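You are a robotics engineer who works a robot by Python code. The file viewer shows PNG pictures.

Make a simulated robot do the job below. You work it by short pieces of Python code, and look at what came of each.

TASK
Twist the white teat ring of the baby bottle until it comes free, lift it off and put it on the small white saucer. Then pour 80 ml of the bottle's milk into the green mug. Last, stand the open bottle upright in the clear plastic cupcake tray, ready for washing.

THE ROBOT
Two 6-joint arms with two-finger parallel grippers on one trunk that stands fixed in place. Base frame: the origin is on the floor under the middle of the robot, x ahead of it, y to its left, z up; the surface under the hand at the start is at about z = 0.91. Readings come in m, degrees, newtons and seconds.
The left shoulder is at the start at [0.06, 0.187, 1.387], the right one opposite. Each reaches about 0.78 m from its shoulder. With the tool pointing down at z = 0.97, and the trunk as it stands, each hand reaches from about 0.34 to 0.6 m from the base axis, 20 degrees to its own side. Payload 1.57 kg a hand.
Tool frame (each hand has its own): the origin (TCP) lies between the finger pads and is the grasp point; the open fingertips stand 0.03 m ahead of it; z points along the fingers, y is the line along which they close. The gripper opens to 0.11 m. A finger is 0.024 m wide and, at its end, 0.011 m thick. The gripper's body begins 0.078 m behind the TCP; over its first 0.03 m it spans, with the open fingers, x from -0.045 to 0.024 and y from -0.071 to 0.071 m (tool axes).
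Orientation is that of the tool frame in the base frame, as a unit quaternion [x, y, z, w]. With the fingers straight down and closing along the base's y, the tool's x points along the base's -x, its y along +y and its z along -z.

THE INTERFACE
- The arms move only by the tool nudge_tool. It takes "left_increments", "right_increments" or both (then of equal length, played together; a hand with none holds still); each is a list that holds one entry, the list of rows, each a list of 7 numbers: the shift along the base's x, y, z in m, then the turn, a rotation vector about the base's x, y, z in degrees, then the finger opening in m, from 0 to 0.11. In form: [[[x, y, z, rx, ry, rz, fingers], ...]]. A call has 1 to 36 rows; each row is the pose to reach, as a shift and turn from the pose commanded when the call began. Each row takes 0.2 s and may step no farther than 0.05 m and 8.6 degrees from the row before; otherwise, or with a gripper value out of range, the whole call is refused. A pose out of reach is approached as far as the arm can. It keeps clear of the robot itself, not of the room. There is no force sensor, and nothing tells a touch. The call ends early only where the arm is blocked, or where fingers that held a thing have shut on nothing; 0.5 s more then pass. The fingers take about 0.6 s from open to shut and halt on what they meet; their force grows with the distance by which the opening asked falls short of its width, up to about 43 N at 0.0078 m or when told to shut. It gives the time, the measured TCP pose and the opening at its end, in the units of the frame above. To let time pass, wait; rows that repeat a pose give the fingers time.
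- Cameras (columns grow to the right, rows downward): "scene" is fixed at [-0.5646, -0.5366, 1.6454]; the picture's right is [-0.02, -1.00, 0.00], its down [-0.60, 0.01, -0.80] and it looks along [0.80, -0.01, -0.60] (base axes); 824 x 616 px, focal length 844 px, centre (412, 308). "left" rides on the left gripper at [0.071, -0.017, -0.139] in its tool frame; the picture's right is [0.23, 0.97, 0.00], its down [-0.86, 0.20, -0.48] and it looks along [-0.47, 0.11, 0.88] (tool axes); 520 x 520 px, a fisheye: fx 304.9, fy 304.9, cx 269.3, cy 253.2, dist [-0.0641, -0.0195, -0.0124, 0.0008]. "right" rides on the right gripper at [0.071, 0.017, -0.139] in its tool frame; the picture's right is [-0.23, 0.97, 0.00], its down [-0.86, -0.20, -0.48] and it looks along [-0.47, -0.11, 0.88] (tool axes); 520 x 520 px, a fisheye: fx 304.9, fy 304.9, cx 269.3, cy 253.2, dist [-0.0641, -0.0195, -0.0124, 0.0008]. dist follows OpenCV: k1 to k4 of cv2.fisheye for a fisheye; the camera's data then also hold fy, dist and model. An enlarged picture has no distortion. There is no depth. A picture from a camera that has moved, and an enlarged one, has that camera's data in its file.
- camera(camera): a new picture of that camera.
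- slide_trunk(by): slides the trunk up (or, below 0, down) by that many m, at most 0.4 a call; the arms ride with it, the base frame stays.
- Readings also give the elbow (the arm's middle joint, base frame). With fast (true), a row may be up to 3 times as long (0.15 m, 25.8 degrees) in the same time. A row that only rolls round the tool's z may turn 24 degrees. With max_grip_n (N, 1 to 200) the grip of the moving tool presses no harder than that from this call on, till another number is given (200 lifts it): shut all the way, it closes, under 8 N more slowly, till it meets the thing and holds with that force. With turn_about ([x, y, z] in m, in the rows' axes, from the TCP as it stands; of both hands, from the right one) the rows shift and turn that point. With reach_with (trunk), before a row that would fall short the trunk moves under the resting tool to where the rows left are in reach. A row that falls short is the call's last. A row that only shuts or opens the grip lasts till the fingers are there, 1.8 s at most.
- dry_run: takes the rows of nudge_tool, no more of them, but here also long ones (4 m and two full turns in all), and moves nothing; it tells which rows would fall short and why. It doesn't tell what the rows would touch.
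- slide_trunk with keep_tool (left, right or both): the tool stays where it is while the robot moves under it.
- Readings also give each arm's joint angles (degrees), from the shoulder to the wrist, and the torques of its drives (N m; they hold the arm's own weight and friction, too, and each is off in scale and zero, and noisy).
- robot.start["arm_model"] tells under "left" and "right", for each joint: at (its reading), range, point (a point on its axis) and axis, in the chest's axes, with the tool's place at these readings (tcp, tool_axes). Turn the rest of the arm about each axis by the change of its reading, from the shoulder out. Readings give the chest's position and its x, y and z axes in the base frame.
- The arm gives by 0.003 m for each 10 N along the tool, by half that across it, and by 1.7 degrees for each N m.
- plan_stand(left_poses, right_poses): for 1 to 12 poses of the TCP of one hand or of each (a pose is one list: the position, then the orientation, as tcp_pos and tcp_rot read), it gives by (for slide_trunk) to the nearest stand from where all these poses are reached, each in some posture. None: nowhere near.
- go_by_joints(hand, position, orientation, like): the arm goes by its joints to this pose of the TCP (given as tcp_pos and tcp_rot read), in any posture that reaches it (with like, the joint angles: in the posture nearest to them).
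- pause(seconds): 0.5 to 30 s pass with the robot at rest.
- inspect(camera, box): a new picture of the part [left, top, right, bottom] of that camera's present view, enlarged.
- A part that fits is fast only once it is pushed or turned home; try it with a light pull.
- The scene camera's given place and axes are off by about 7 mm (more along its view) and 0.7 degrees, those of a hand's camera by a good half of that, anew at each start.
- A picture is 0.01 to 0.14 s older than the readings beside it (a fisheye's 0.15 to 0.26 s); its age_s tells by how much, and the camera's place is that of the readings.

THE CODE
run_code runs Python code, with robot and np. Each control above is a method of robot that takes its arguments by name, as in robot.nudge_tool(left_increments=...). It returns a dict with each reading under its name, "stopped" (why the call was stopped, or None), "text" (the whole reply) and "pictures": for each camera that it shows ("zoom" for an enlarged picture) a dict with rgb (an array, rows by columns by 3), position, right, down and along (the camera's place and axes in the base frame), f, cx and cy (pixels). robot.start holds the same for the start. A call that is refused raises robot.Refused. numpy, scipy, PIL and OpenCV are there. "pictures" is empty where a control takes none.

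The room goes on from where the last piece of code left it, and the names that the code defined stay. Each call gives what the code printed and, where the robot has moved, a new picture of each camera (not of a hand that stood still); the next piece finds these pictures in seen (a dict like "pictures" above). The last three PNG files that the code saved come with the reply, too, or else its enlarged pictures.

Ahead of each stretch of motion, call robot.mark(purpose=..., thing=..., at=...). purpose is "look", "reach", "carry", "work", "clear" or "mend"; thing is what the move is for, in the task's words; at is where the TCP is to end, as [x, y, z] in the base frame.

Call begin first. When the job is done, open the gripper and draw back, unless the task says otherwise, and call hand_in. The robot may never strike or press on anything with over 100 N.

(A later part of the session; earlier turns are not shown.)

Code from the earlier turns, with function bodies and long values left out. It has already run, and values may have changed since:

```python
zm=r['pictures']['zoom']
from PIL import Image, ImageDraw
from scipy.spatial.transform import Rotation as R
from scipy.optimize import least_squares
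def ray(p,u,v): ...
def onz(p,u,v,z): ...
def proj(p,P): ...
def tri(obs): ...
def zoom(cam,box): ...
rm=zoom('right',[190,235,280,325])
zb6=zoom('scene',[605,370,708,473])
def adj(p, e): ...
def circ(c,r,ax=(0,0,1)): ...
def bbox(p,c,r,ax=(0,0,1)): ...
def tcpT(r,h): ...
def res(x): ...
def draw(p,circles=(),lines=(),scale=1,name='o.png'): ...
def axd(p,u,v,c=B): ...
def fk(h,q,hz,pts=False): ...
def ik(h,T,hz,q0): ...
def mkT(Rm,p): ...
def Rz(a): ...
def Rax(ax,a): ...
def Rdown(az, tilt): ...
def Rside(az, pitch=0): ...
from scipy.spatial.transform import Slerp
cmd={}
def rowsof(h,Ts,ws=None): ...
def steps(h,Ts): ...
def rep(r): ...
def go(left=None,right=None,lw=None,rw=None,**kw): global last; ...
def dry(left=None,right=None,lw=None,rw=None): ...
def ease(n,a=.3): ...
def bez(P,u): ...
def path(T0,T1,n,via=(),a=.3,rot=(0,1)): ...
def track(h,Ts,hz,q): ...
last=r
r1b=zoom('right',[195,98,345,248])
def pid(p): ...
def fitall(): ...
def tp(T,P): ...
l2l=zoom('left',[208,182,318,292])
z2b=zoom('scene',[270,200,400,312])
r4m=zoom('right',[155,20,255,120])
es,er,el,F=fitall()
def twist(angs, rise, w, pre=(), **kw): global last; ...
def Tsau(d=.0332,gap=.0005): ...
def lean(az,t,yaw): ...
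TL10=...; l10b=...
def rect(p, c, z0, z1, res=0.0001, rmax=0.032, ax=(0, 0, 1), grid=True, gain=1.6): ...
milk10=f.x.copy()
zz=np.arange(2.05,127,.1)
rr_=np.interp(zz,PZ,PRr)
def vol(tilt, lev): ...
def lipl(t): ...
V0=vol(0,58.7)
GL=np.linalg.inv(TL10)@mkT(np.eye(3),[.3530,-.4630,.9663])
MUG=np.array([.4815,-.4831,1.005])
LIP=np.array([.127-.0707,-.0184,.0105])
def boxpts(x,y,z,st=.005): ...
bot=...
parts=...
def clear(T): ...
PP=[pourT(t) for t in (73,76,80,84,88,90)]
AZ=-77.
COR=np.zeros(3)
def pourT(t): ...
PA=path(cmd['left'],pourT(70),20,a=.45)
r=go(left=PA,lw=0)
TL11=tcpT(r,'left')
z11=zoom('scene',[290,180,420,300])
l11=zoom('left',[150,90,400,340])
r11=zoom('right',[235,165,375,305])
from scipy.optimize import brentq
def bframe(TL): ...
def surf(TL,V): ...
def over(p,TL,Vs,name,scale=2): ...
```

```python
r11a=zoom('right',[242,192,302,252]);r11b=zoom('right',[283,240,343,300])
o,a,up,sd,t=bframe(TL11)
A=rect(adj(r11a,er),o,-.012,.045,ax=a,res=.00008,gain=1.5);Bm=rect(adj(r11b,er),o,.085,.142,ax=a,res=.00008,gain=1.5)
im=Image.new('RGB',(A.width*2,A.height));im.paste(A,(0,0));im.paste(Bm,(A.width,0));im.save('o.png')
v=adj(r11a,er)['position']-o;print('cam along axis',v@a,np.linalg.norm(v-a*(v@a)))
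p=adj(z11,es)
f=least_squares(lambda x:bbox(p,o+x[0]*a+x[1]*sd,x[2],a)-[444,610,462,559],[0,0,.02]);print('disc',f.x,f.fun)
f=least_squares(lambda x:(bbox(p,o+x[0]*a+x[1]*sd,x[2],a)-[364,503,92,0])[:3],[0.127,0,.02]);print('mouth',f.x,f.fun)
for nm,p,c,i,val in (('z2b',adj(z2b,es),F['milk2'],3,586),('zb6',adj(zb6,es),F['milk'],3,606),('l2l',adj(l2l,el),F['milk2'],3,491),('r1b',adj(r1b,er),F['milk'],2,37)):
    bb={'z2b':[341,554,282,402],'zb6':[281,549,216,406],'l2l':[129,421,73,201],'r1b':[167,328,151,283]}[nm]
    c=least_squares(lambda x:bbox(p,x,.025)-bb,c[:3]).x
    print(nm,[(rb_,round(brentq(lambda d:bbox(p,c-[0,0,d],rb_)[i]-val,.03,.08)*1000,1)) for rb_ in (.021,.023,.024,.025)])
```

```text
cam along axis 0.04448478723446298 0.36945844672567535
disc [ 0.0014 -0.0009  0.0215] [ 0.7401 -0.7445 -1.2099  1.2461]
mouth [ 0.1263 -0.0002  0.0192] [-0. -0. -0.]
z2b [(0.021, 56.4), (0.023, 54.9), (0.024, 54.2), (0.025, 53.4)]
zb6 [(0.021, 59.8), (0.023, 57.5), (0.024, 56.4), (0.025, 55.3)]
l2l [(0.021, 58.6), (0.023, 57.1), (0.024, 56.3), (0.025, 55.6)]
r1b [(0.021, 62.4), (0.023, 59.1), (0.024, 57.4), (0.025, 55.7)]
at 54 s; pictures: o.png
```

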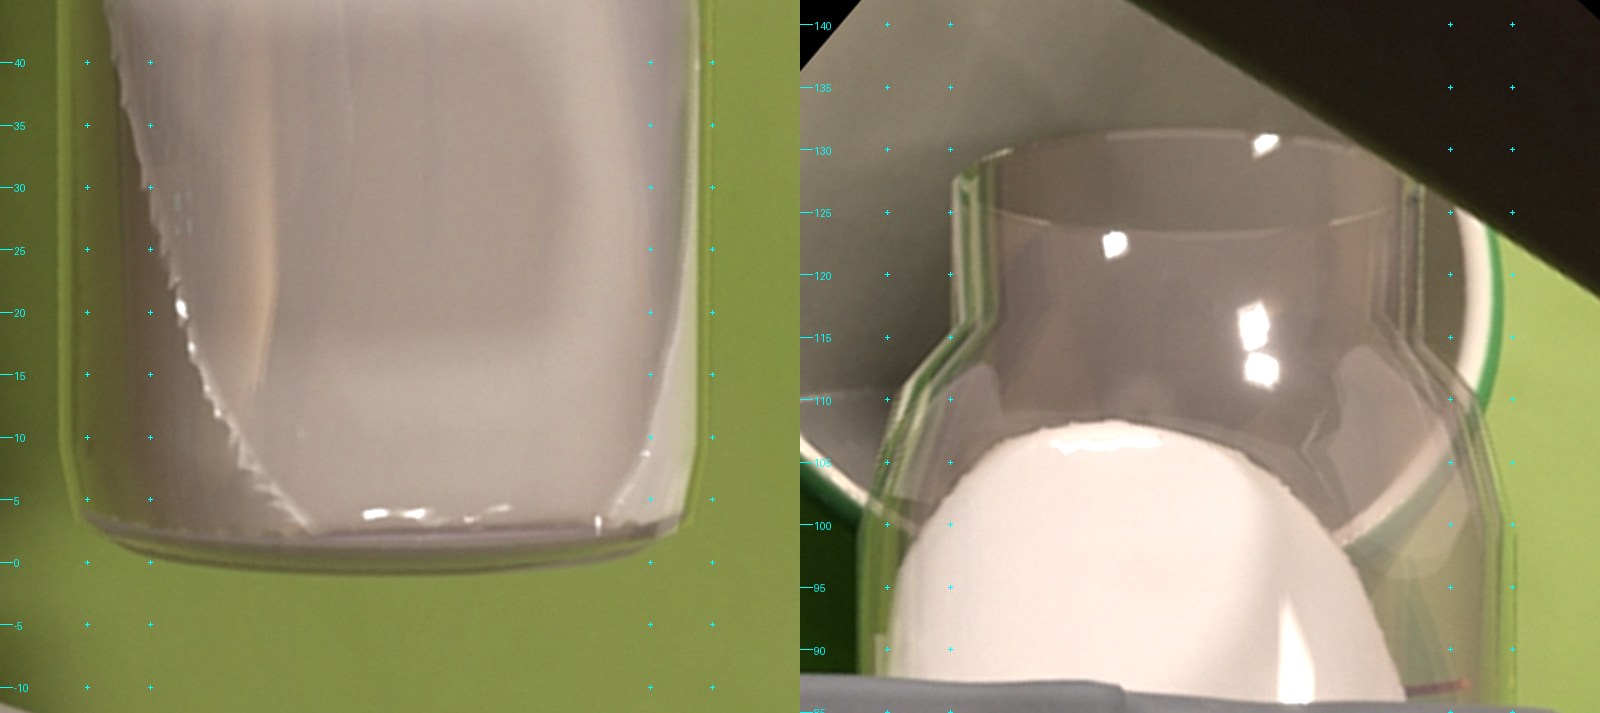

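```python
PZ=np.array([2.3,3.5,9.5,99,109.5,114,126.5]);PRr=np.array([21.5,23.4,24.85,24.85,21.8,17.4,17.4])
zz=np.arange(2.35,126.5,.1);rr_=np.interp(zz,PZ,PRr)
def lipl(t):return 126.5*np.cos(np.radians(t))-17.4*np.sin(np.radians(t))
V0=vol(0,58.6);print(V0,[(t,round(vol(t,lipl(t)),1)) for t in (86,87,88,89)])
ts=np.r_[70.7,72,73.4,74.6,75.6,np.arange(76.4,86,.5),86.25,86.45,86.5]
r=go(left=[pourT(t) for t in ts],lw=0)
def look():
    global TLx,zx,lx,rx
    TLx=tcpT(last,'left');t=bframe(TLx)[4];print('lip',tp(TLx,LIP)-MUG,'tilt',t,'keeps',vol(t,lipl(t)))
    zx=zoom('scene',[315,185,418,288]);lx=zoom('left',[140,90,390,340]);rx=zoom('right',[235,175,365,305])
look()
```

```text
108.1294123901904 [(86, np.float64(40.0)), (87, np.float64(34.3)), (88, np.float64(28.8)), (89, np.float64(23.7))]
t 59.3 stopped None chest 1.1324
left [ 0.4081 -0.4846  1.0386] err mm [-2.5  1.  -1. ] deg [-0.05 -0.26  0.16] w 0.0506 q [-55.9, 82.9, 0.0, 36.7, 142.5, 35.9, 118.2] tq [-0.72, -12.7, -0.11, -7.68, 0.39, 0.94, 0.0]
right [ 0.3046 -0.469   1.2102] err mm [-0.4  1.   0.2] deg [ 0.07 -0.25 -0.14] w 0.0999 q [48.9, 18.6, 0.0, 64.7, 0.1, 96.5, -28.8] tq [-0.1, -5.78, -0.03, -4.93, 0.0, 0.12, -0.08]
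lip [[-0.0151  0.0013  0.0189]] tilt 86.31903620941127 keeps 38.14279139058574
at 60 s; pictures: scene, left, 095_zoom.png, 096_zoom.png, 097_zoom.png
```

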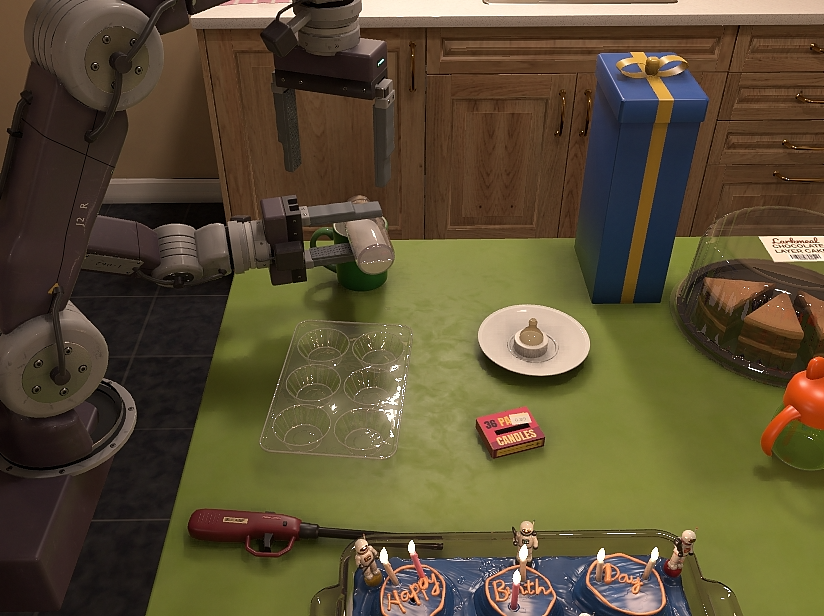

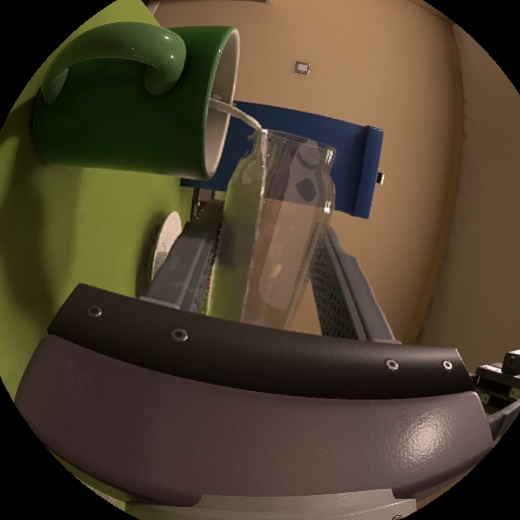

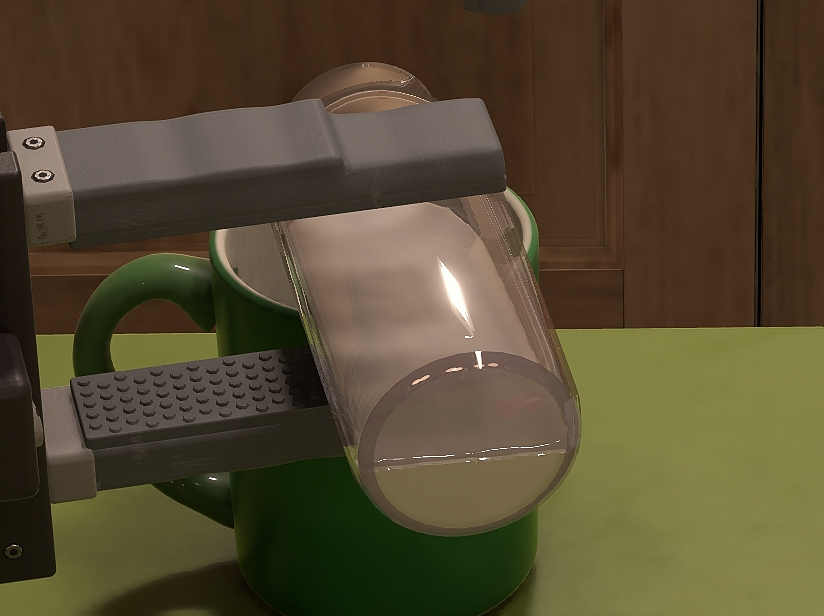

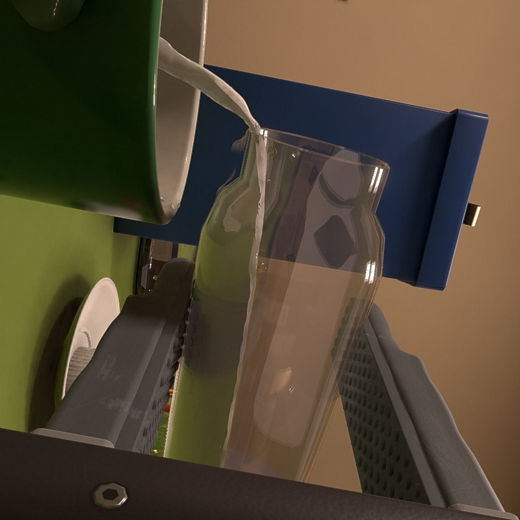

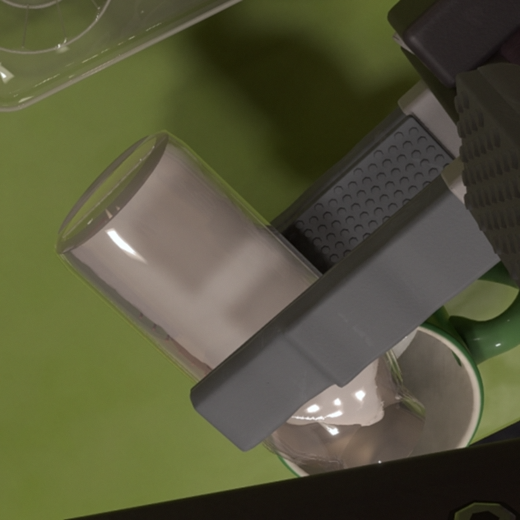

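```python
def level(zx,TL,bb,pts):
    p=adj(zx,es);o,a,up,sd,t=bframe(TL)
    f=least_squares(lambda x:bbox(p,o+.0023*a+x[0]*up+x[1]*sd,x[2],a)-bb,[0,0,.0215]);c=o+.0023*a+f.x[0]*up+f.x[1]*sd
    us=[]
    for uv in pts:
        oo,d=ray(p,*uv);X=oo+d*((c-oo)@a)/(d@a);us.append((X-c)@up*1000)
    tr=np.radians(t);lev=2.3*np.cos(tr)+np.mean(us)*np.sin(tr)
    print('disc',f.x,np.round(f.fun,1),'u',np.round(us,2),'head',lev-lipl(t),'vol',vol(t,lev),'poured',V0-vol(t,lev))
level(zx,TLx,[373,566,371,529],[(400,466),(540,453)])
z12,l12,r12,TL12=zx,lx,rx,TLx
last=robot.pause(seconds=2);rep(last);look()
```

```text
disc [-0.0008 -0.0017  0.0214] [ 0.2 -0.2 -0.2  0.2] u [-1.44 -3.25] head 7.0492800221147 vol 75.09447371231497 poured 33.03493867787543
t 64.0 stopped None chest 1.1324
left [ 0.4079 -0.4846  1.0387] err mm [-2.7  1.  -0.9] deg [-0.05 -0.26  0.16] w 0.0508 q [-55.9, 82.9, 0.0, 36.7, 142.5, 35.9, 118.2] tq [-0.68, -12.52, -0.29, -7.53, 0.36, 0.93, -0.01]
right [ 0.3046 -0.4691  1.2102] err mm [-0.4  0.9  0.2] deg [ 0.07 -0.25 -0.14] w 0.0999 q [48.9, 18.6, 0.0, 64.7, 0.1, 96.5, -28.8] tq [-0.17, -5.84, -0.03, -4.85, -0.01, 0.1, -0.07]
lip [[-0.0153  0.0013  0.019 ]] tilt 86.31903620941127 keeps 38.14279139058574
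at 64 s; pictures: scene, 100_zoom.png, 101_zoom.png, 102_zoom.png
```

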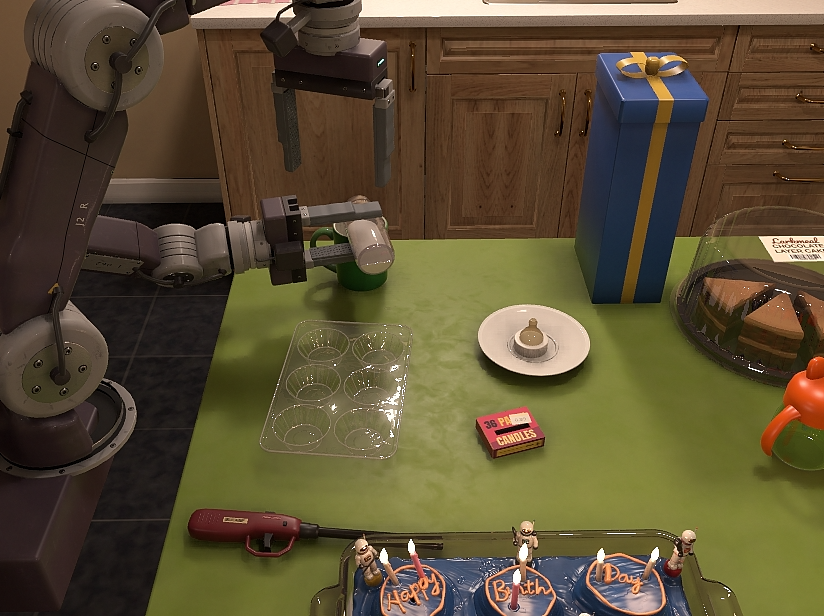

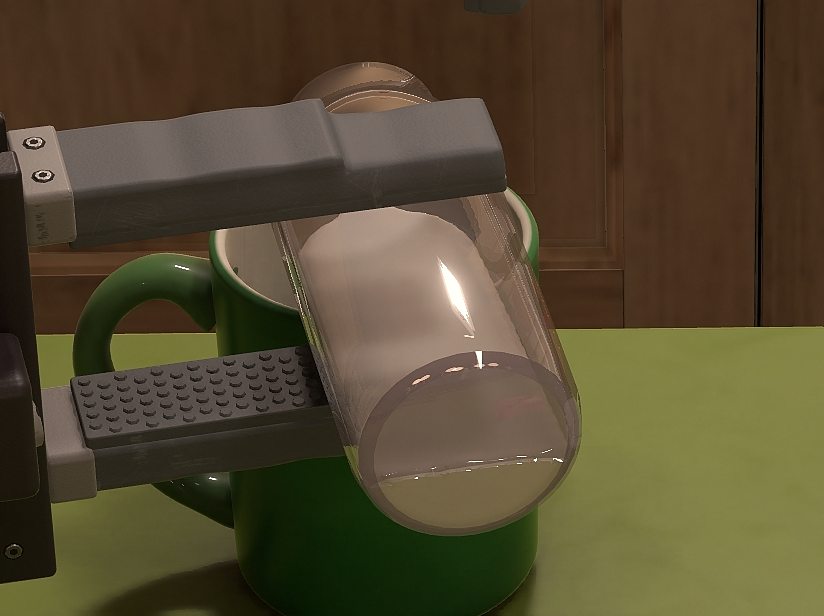

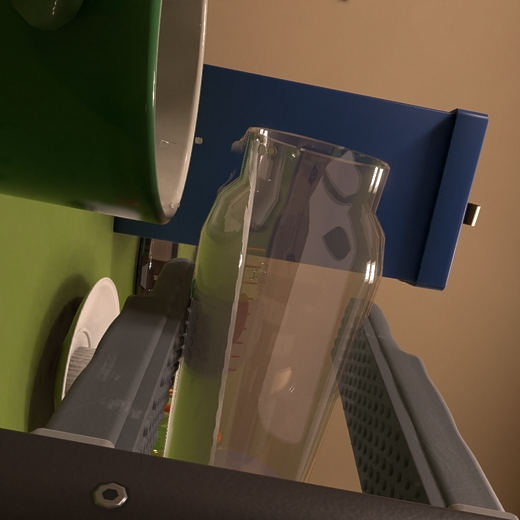

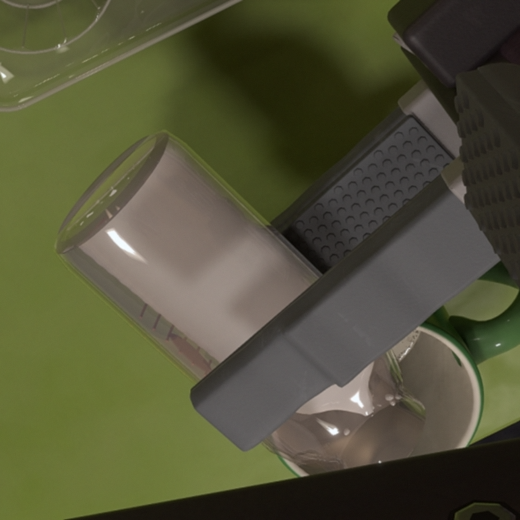

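```python
level(zx,TLx,[373,566,371,529],[(400,480),(470,469),(540,461)])
z13,l13,r13,TL13=zx,lx,rx,TLx
GLL=np.linalg.inv(TL10)@mkT(np.eye(3),[milk10[0],milk10[1],milk10[2]-.0587])
def lrect(p,TL):
    Tb=TL@GLL;return rect(adj(p,el),Tb[:3,3],.02,.135,ax=Tb[:3,2],res=.000125)
lh=zoom('left',[185,118,345,330])
ims=[lrect(l11,TL11),lrect(l12,TL12),lrect(l13,TL13),lrect(lh,TL13)]
im=Image.new('RGB',(ims[0].width*4,ims[0].height))
for i,a_ in enumerate(ims):im.paste(a_,(i*a_.width,0))
im.save('o.png')
zx=zoom('scene',[315,185,418,288]);over(adj(zx,es),TLx,[40,50,60],'b.png',2)
```

```text
disc [-0.0007 -0.0017  0.0214] [ 0.2 -0.2 -0.2  0.2] u [-5.27 -4.95 -5.45] head 4.178981510950357 vol 59.28015645807155 poured 48.849255932118844
at 65 s; pictures: b.png
```

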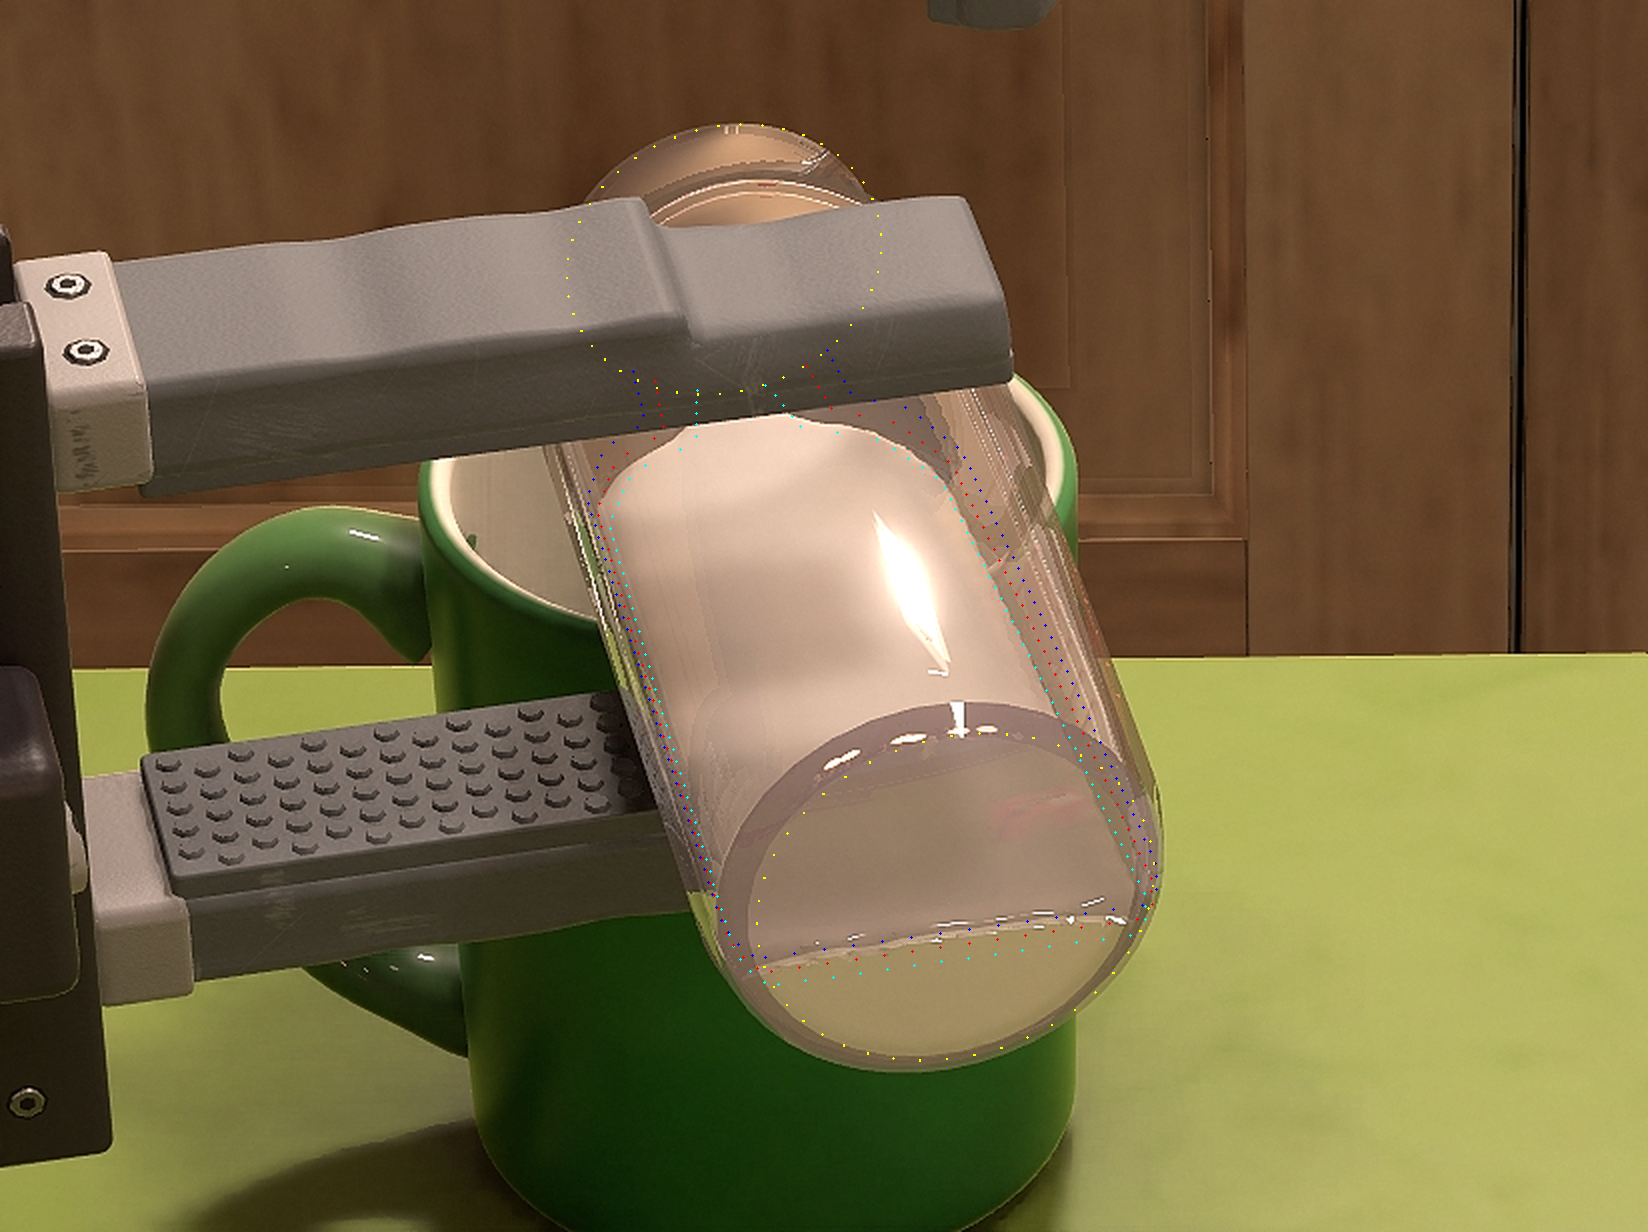

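```python
im.save('side.png')
```

```text
at 65 s; pictures: none, as the robot has not moved
```

View /workdir/runs/start0/o.png

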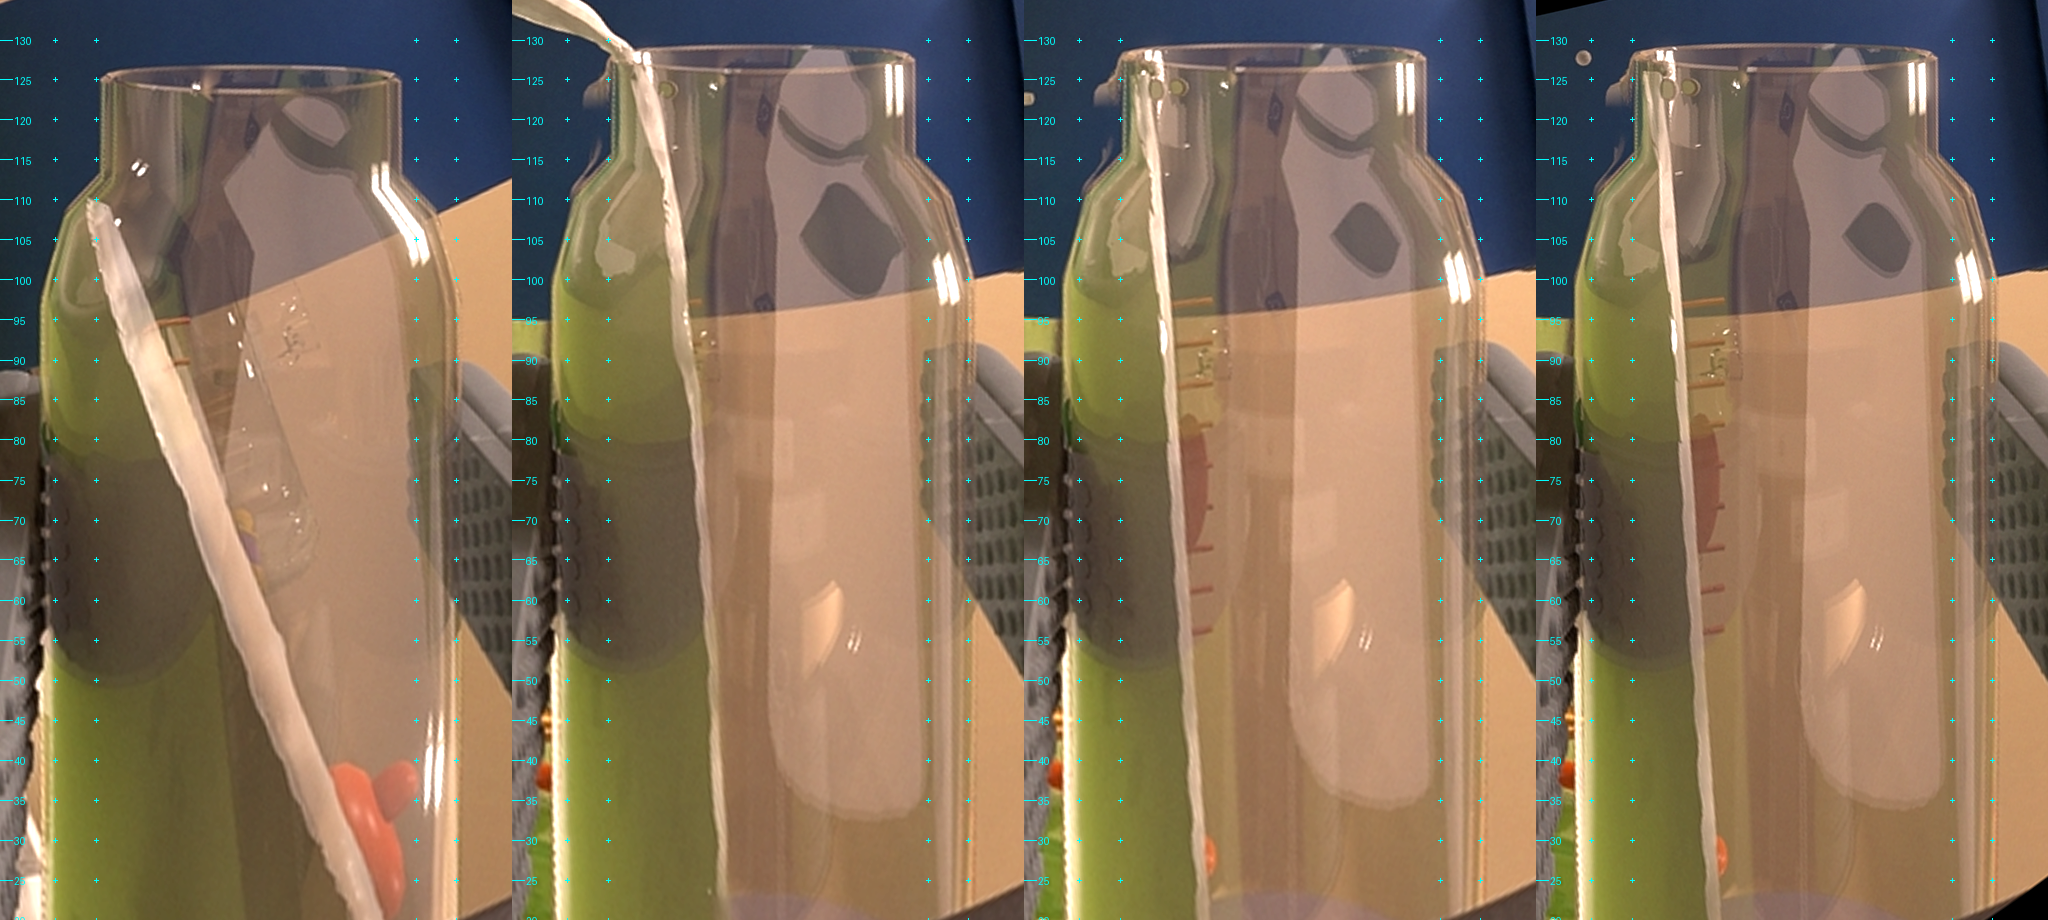

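```python
def fixed(p):
    q=dict(p)
    for k in('position','right','down','along'):q[k]=l10b[k]
    return adj(q,el)
c10=[milk10[0],milk10[1],milk10[2]-.0587]
def lrect(p,grid=True,gain=1.5):return rect(fixed(p),c10,.02,.135,res=.0001,grid=grid,gain=gain)
def linevol(pts):
    z_,u_=np.array(pts,float).T;k,b=np.polyfit(z_,u_,1);t=90+np.degrees(np.arctan(k));lev=b*np.sin(np.radians(t))
    print('tilt',round(t,2),'head',round(lev-lipl(t),2),'vol',round(vol(t,lev),1),'poured',round(V0-vol(t,lev),1))
linevol([(71.5,-4.75),(101.5,-17),(31.5,10.75)])
linevol([(99,-14.5),(69,-12.4),(49,-11.1),(24,-9.4),(119,-15.75)])
ims=[lrect(l11),lrect(lh)]
im=Image.new('RGB',(ims[0].width*2,ims[0].height))
for i,a_ in enumerate(ims):im.paste(a_,(i*a_.width,0))
im.save('o.png')
```

```text
tilt 68.4 head -8.71 vol 108.0 poured 0.1
tilt 86.16 head 1.11 vol 44.4 poured 63.7
at 65 s; pictures: o.png
```

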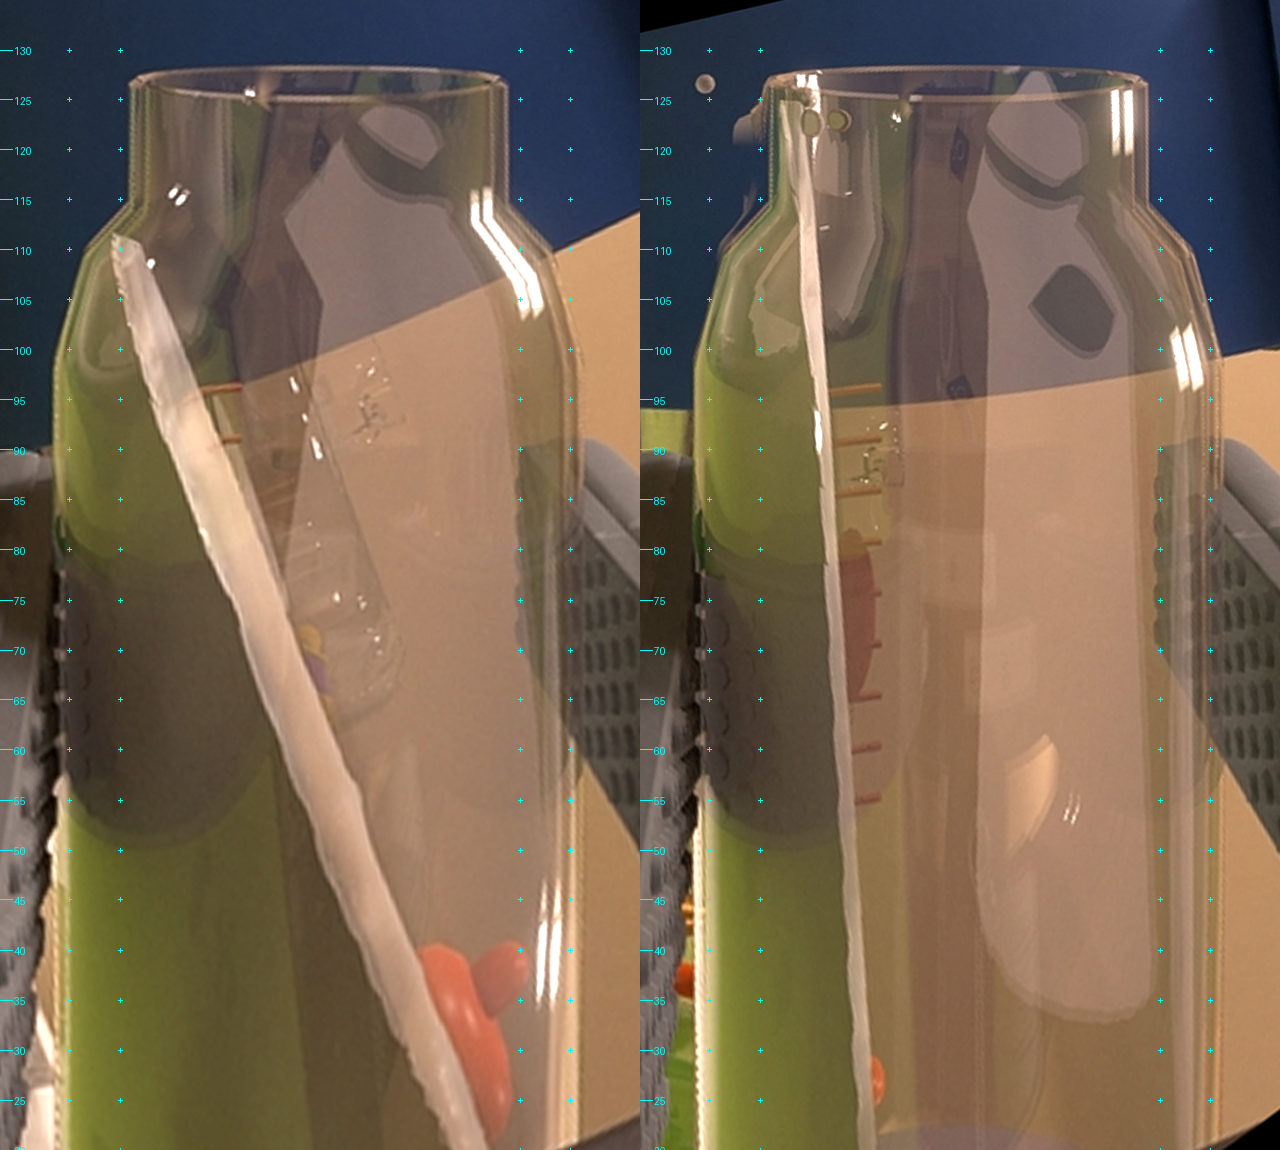

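```python
r=go(left=[pourT(t) for t in (86.9,87.5,88.1,88.7,89.2,89.4)],lw=0)
last=robot.pause(seconds=3);rep(last)
lh2=zoom('left',[185,118,345,330]);look()
lrect(lh2).save('a.png');Image.fromarray(zx['rgb']).save('b.png')
```

```text
t 66.4 stopped None chest 1.1324
left [ 0.4107 -0.4849  1.0413] err mm [-1.   0.5 -0.5] deg [0.33 0.07 0.24] w 0.0508 q [-55.8, 82.3, 0.0, 37.0, 141.7, 35.5, 122.0] tq [-0.83, -12.21, -0.25, -7.66, 0.43, 0.84, -0.06]
right [ 0.3046 -0.469   1.2102] err mm [-0.4  1.   0.2] deg [ 0.07 -0.25 -0.14] w 0.0999 q [48.9, 18.6, 0.0, 64.7, 0.1, 96.5, -28.8] tq [-0.07, -5.85, -0.08, -4.88, -0.01, 0.12, -0.08]
t 69.5 stopped None chest 1.1324
left [ 0.4106 -0.485   1.0412] err mm [-1.1  0.4 -0.6] deg [0.33 0.07 0.24] w 0.0502 q [-55.8, 82.3, 0.0, 37.0, 141.8, 35.5, 122.0] tq [-0.69, -12.47, -0.27, -7.44, 0.34, 0.89, -0.02]
right [ 0.3045 -0.4691  1.2102] err mm [-0.5  0.9  0.2] deg [ 0.07 -0.25 -0.14] w 0.0999 q [49.0, 18.6, 0.0, 64.7, 0.1, 96.5, -28.8] tq [-0.14, -5.82, -0.02, -4.83, -0.01, 0.12, -0.08]
lip [[-0.0135  0.0009  0.0183]] tilt 89.44954222195136 keeps 21.458416455846766
at 70 s; pictures: scene, left, a.png, b.png
```

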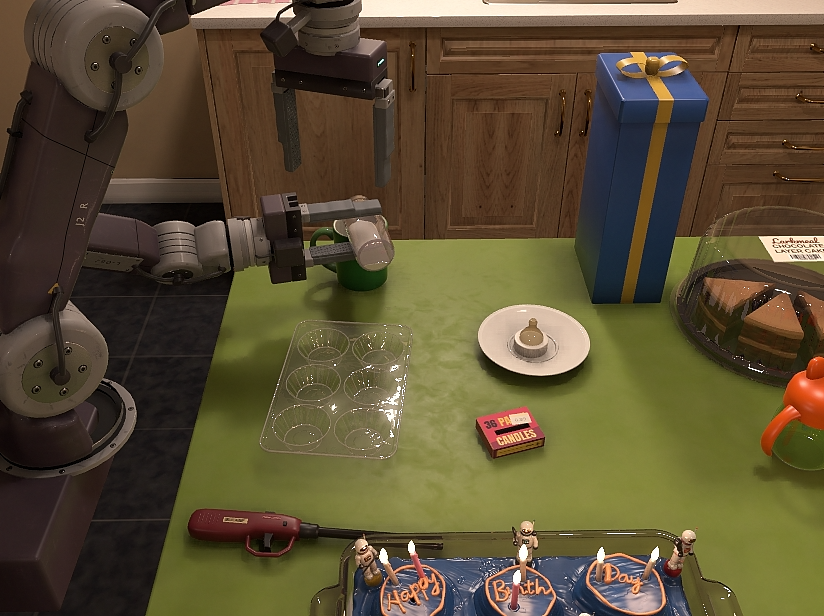

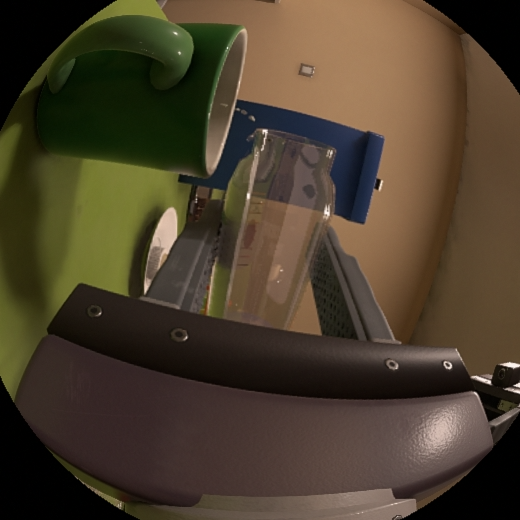

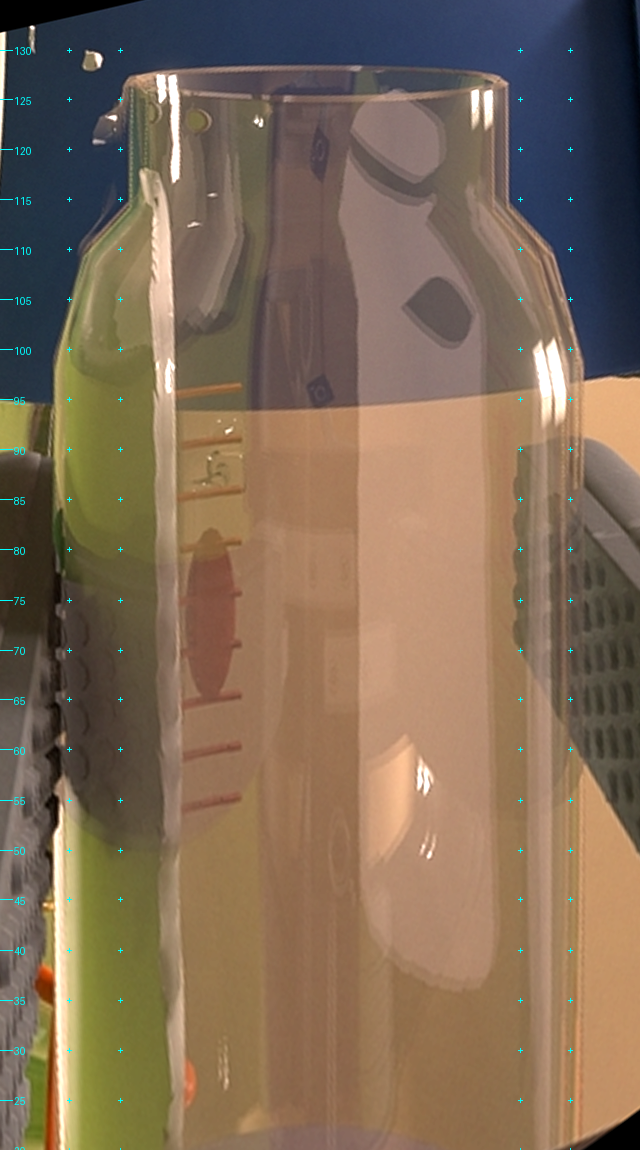

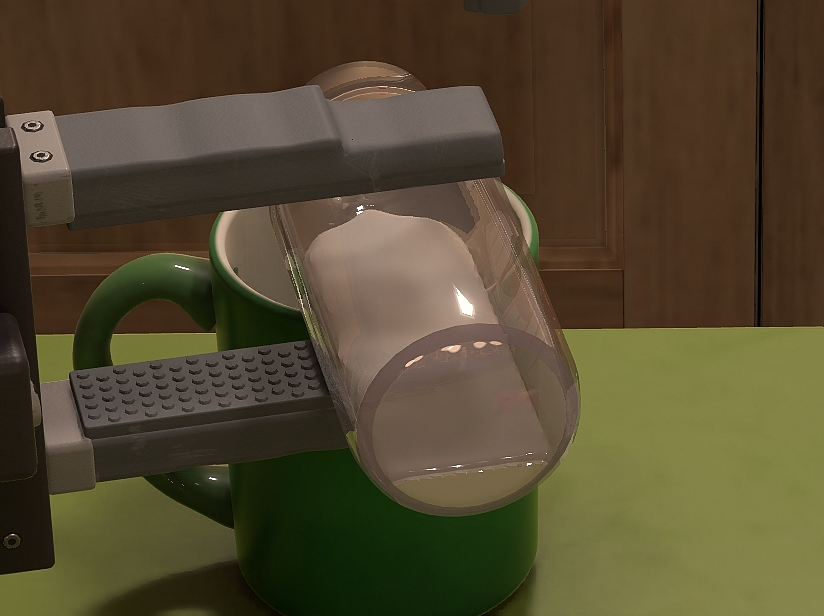

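```python
CUP=np.array([.2972,-.4379])
RL2=Rside(-88);TA=mkT(RL2,np.array([*CUP,.957])-RL2@GL[:3,3]-[-.001,.0015,-.0005])
n=22;PU=[]
T70=pourT(70);sl=Slerp([0,1],R.from_matrix([T70[:3,:3],RL2]))
for u in ease(n,.35):
    t=89.4*(1-u)
    if t>=70:PU.append(pourT(t))
    else:
        v=1-t/70;PU.append(mkT(sl(min(v,1)).as_matrix(),bez([T70[:3,3],T70[:3,3]+[-.025,-.003,-.002],TA[:3,3]],v)))
robot.mark(purpose='carry',thing='open bottle',at=(TA[:3,3]-[0,0,.046]).tolist())
r=go(left=PU,lw=0);TL14=tcpT(r,'left')
linevol([(99.5,-15.55),(79.5,-15.15),(59.5,-14.75),(39.5,-14.65),(24.5,-14.25)])
print((TL14@GL))
z14=zoom('scene',[265,265,380,375]);r14m=zoom('right',[297,235,367,305]);r14b=zoom('right',[245,85,350,190])
```

```text
t 75.1 stopped None chest 1.1324
left [ 0.2966 -0.4265  1.0277] err mm [-1.6  1.9 -0.5] deg [-0.06 -0.06  0.01] w 0.0502 q [-58.4, 64.7, 0.0, 83.5, 146.2, 62.8, 17.0] tq [-0.71, -10.87, -0.1, -5.88, 0.32, 0.99, 0.0]
right [ 0.3043 -0.469   1.2103] err mm [-0.7  1.   0.3] deg [ 0.07 -0.25 -0.14] w 0.0999 q [49.0, 18.6, 0.0, 64.7, 0.1, 96.5, -28.8] tq [-0.06, -5.83, 0.03, -4.88, -0.01, 0.11, -0.07]
tilt 89.07 head 1.46 vol 29.6 poured 78.5
[[ 0.9984  0.056  -0.      0.2967]
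 [-0.056   0.9984  0.002  -0.4376]
 [ 0.0001 -0.002   1.      0.957 ]
 [ 0.      0.      0.      1.    ]]
at 75 s; pictures: scene, left, 114_zoom.png, 115_zoom.png, 116_zoom.png
```

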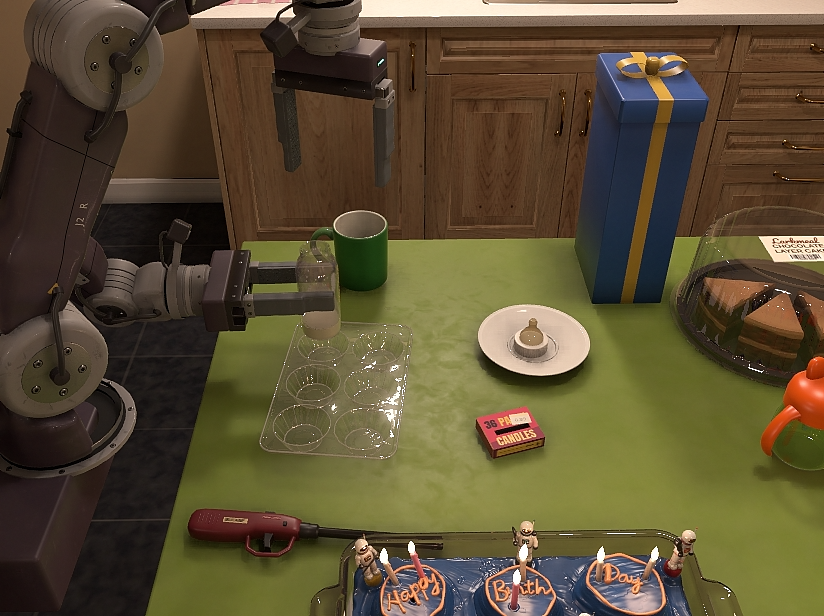

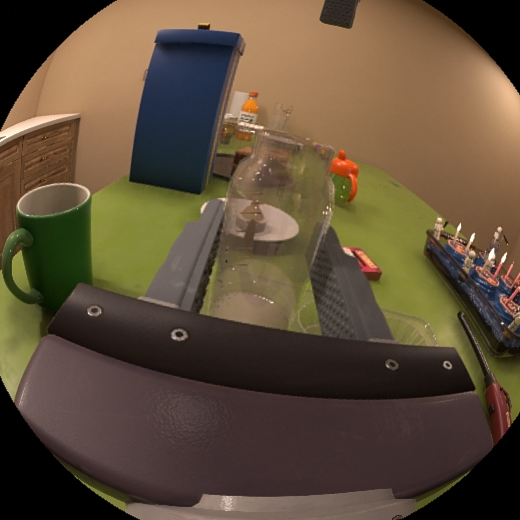

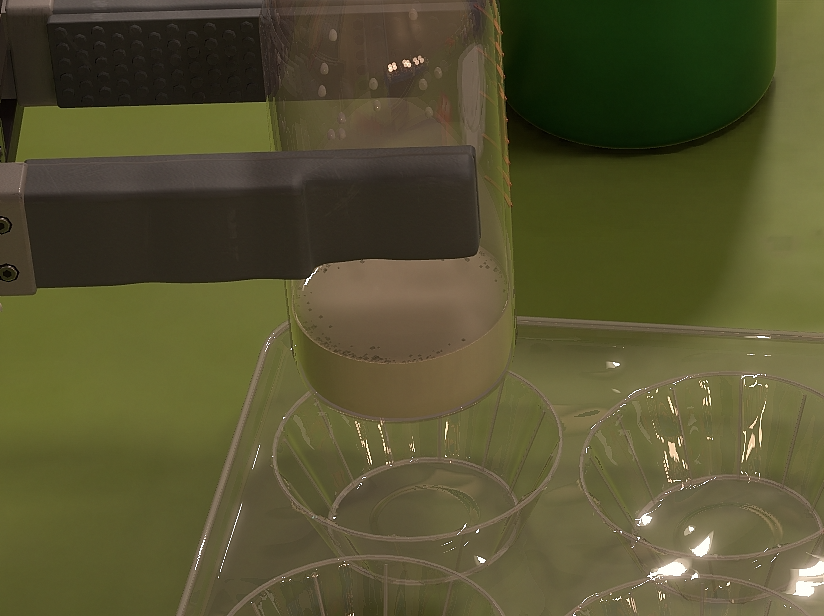

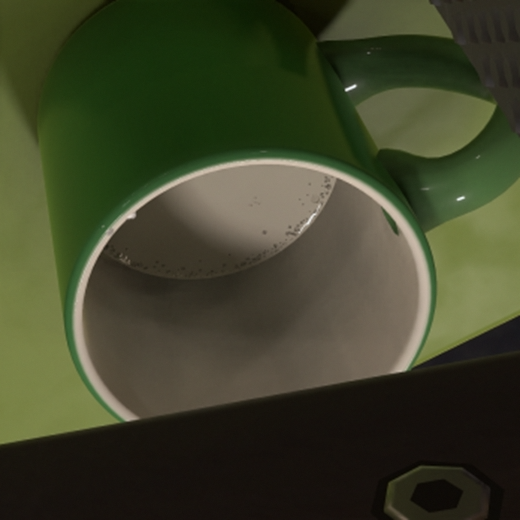

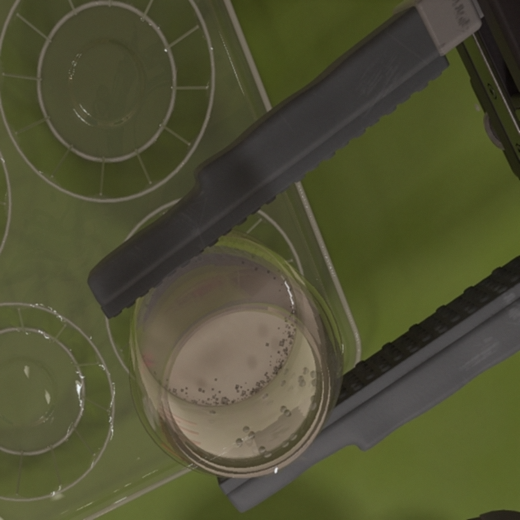

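```python
def depth(p,xy,v1,v2):
    a=brentq(lambda z:bbox(p,[*xy,z],.0249)[3]-v1,.9,1.1);b=brentq(lambda z:bbox(p,[*xy,z],.023)[3]-v2,.9,1.1);return a,b,a-b
d0=depth(adj(z2b,es),F['milk2'][:2],402,586);d1=depth(adj(z14,es),(TL14@GL)[:2,3],363,418);print(d0,d1,'poured',(d0[2]-d1[2])*1e6*np.pi*.0249**2)
print('level in bottle frame',d1[0]-.957,'poured',V0-vol(0,(d1[0]-.957)*1000))
p=adj(r14m,er)
f=least_squares(lambda x:(bbox(p,[x[0],x[1],1.0045],x[2])-[73,432,158,0])[:3],[.48,-.48,.0385]);print(f.x)
g=least_squares(lambda x:(bbox(p,[f.x[0],f.x[1],1.0025],x[0])-[83,420,166,0])[:3],[.036]);print('inner r',g.x)
for rr in (.035,.036):print(rr,brentq(lambda z:bbox(p,[*f.x[:2],z],rr)[3]-280,.9,1.0))
# mug floor from the earlier view (rim-relative)
p=adj(r4m,er);f2=least_squares(lambda x:bbox(p,x,.0385)-[150,430,122,465],[.48,-.48,1.0045]);g2=least_squares(lambda x:(bbox(p,[*f2.x[:2],x[0]],x[1])-[258,0,239,0])[[0,2]],[.915,.034]);print(f2.x,f2.fun,'floor depth',f2.x[2]-g2.x[0],g2.x[1])
l14=zoom('left',[200,240,310,335]);zz_=zoom('scene',[295,195,415,320])
r14c=zoom('right',[255,100,335,180])
draw(adj(r14c,er),[([*CUP,.9321],.0343),((TL14@GL)[:3,3]+[0,0,.1265],.0188),((TL14@GL)[:3,3]+[0,0,.017],.0249),(F['cupML'][:3],.0343)],scale=2,name='a.png')
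Image.fromarray(zz_['rgb']).save('b.png')
draw(adj(z14,es),[([*CUP,.9321],.0343),([*CUP,.9093],.0229),((TL14@GL)[:3,3]+[0,0,.017],.0249)],scale=1.5,name='c.png')
```

```text
(1.0254583365174508, 0.9699582858325146, 0.05550005068493613) (0.9771095929498437, 0.9594199608218299, 0.017689632128013777) poured 73.6478464132328
level in bottle frame 0.020109592949843713 poured 74.69015975291651
[ 0.481  -0.4828  0.0384]
inner r [0.0359]
0.035 0.936109571681414
0.036 0.9345433304578442
[ 0.4793 -0.4938  1.0013] [ 0.9481 -0.9682 -0.71    0.85  ] floor depth 0.08456547994321262 0.03317947597965235
at 75 s; pictures: a.png, b.png, c.png
```

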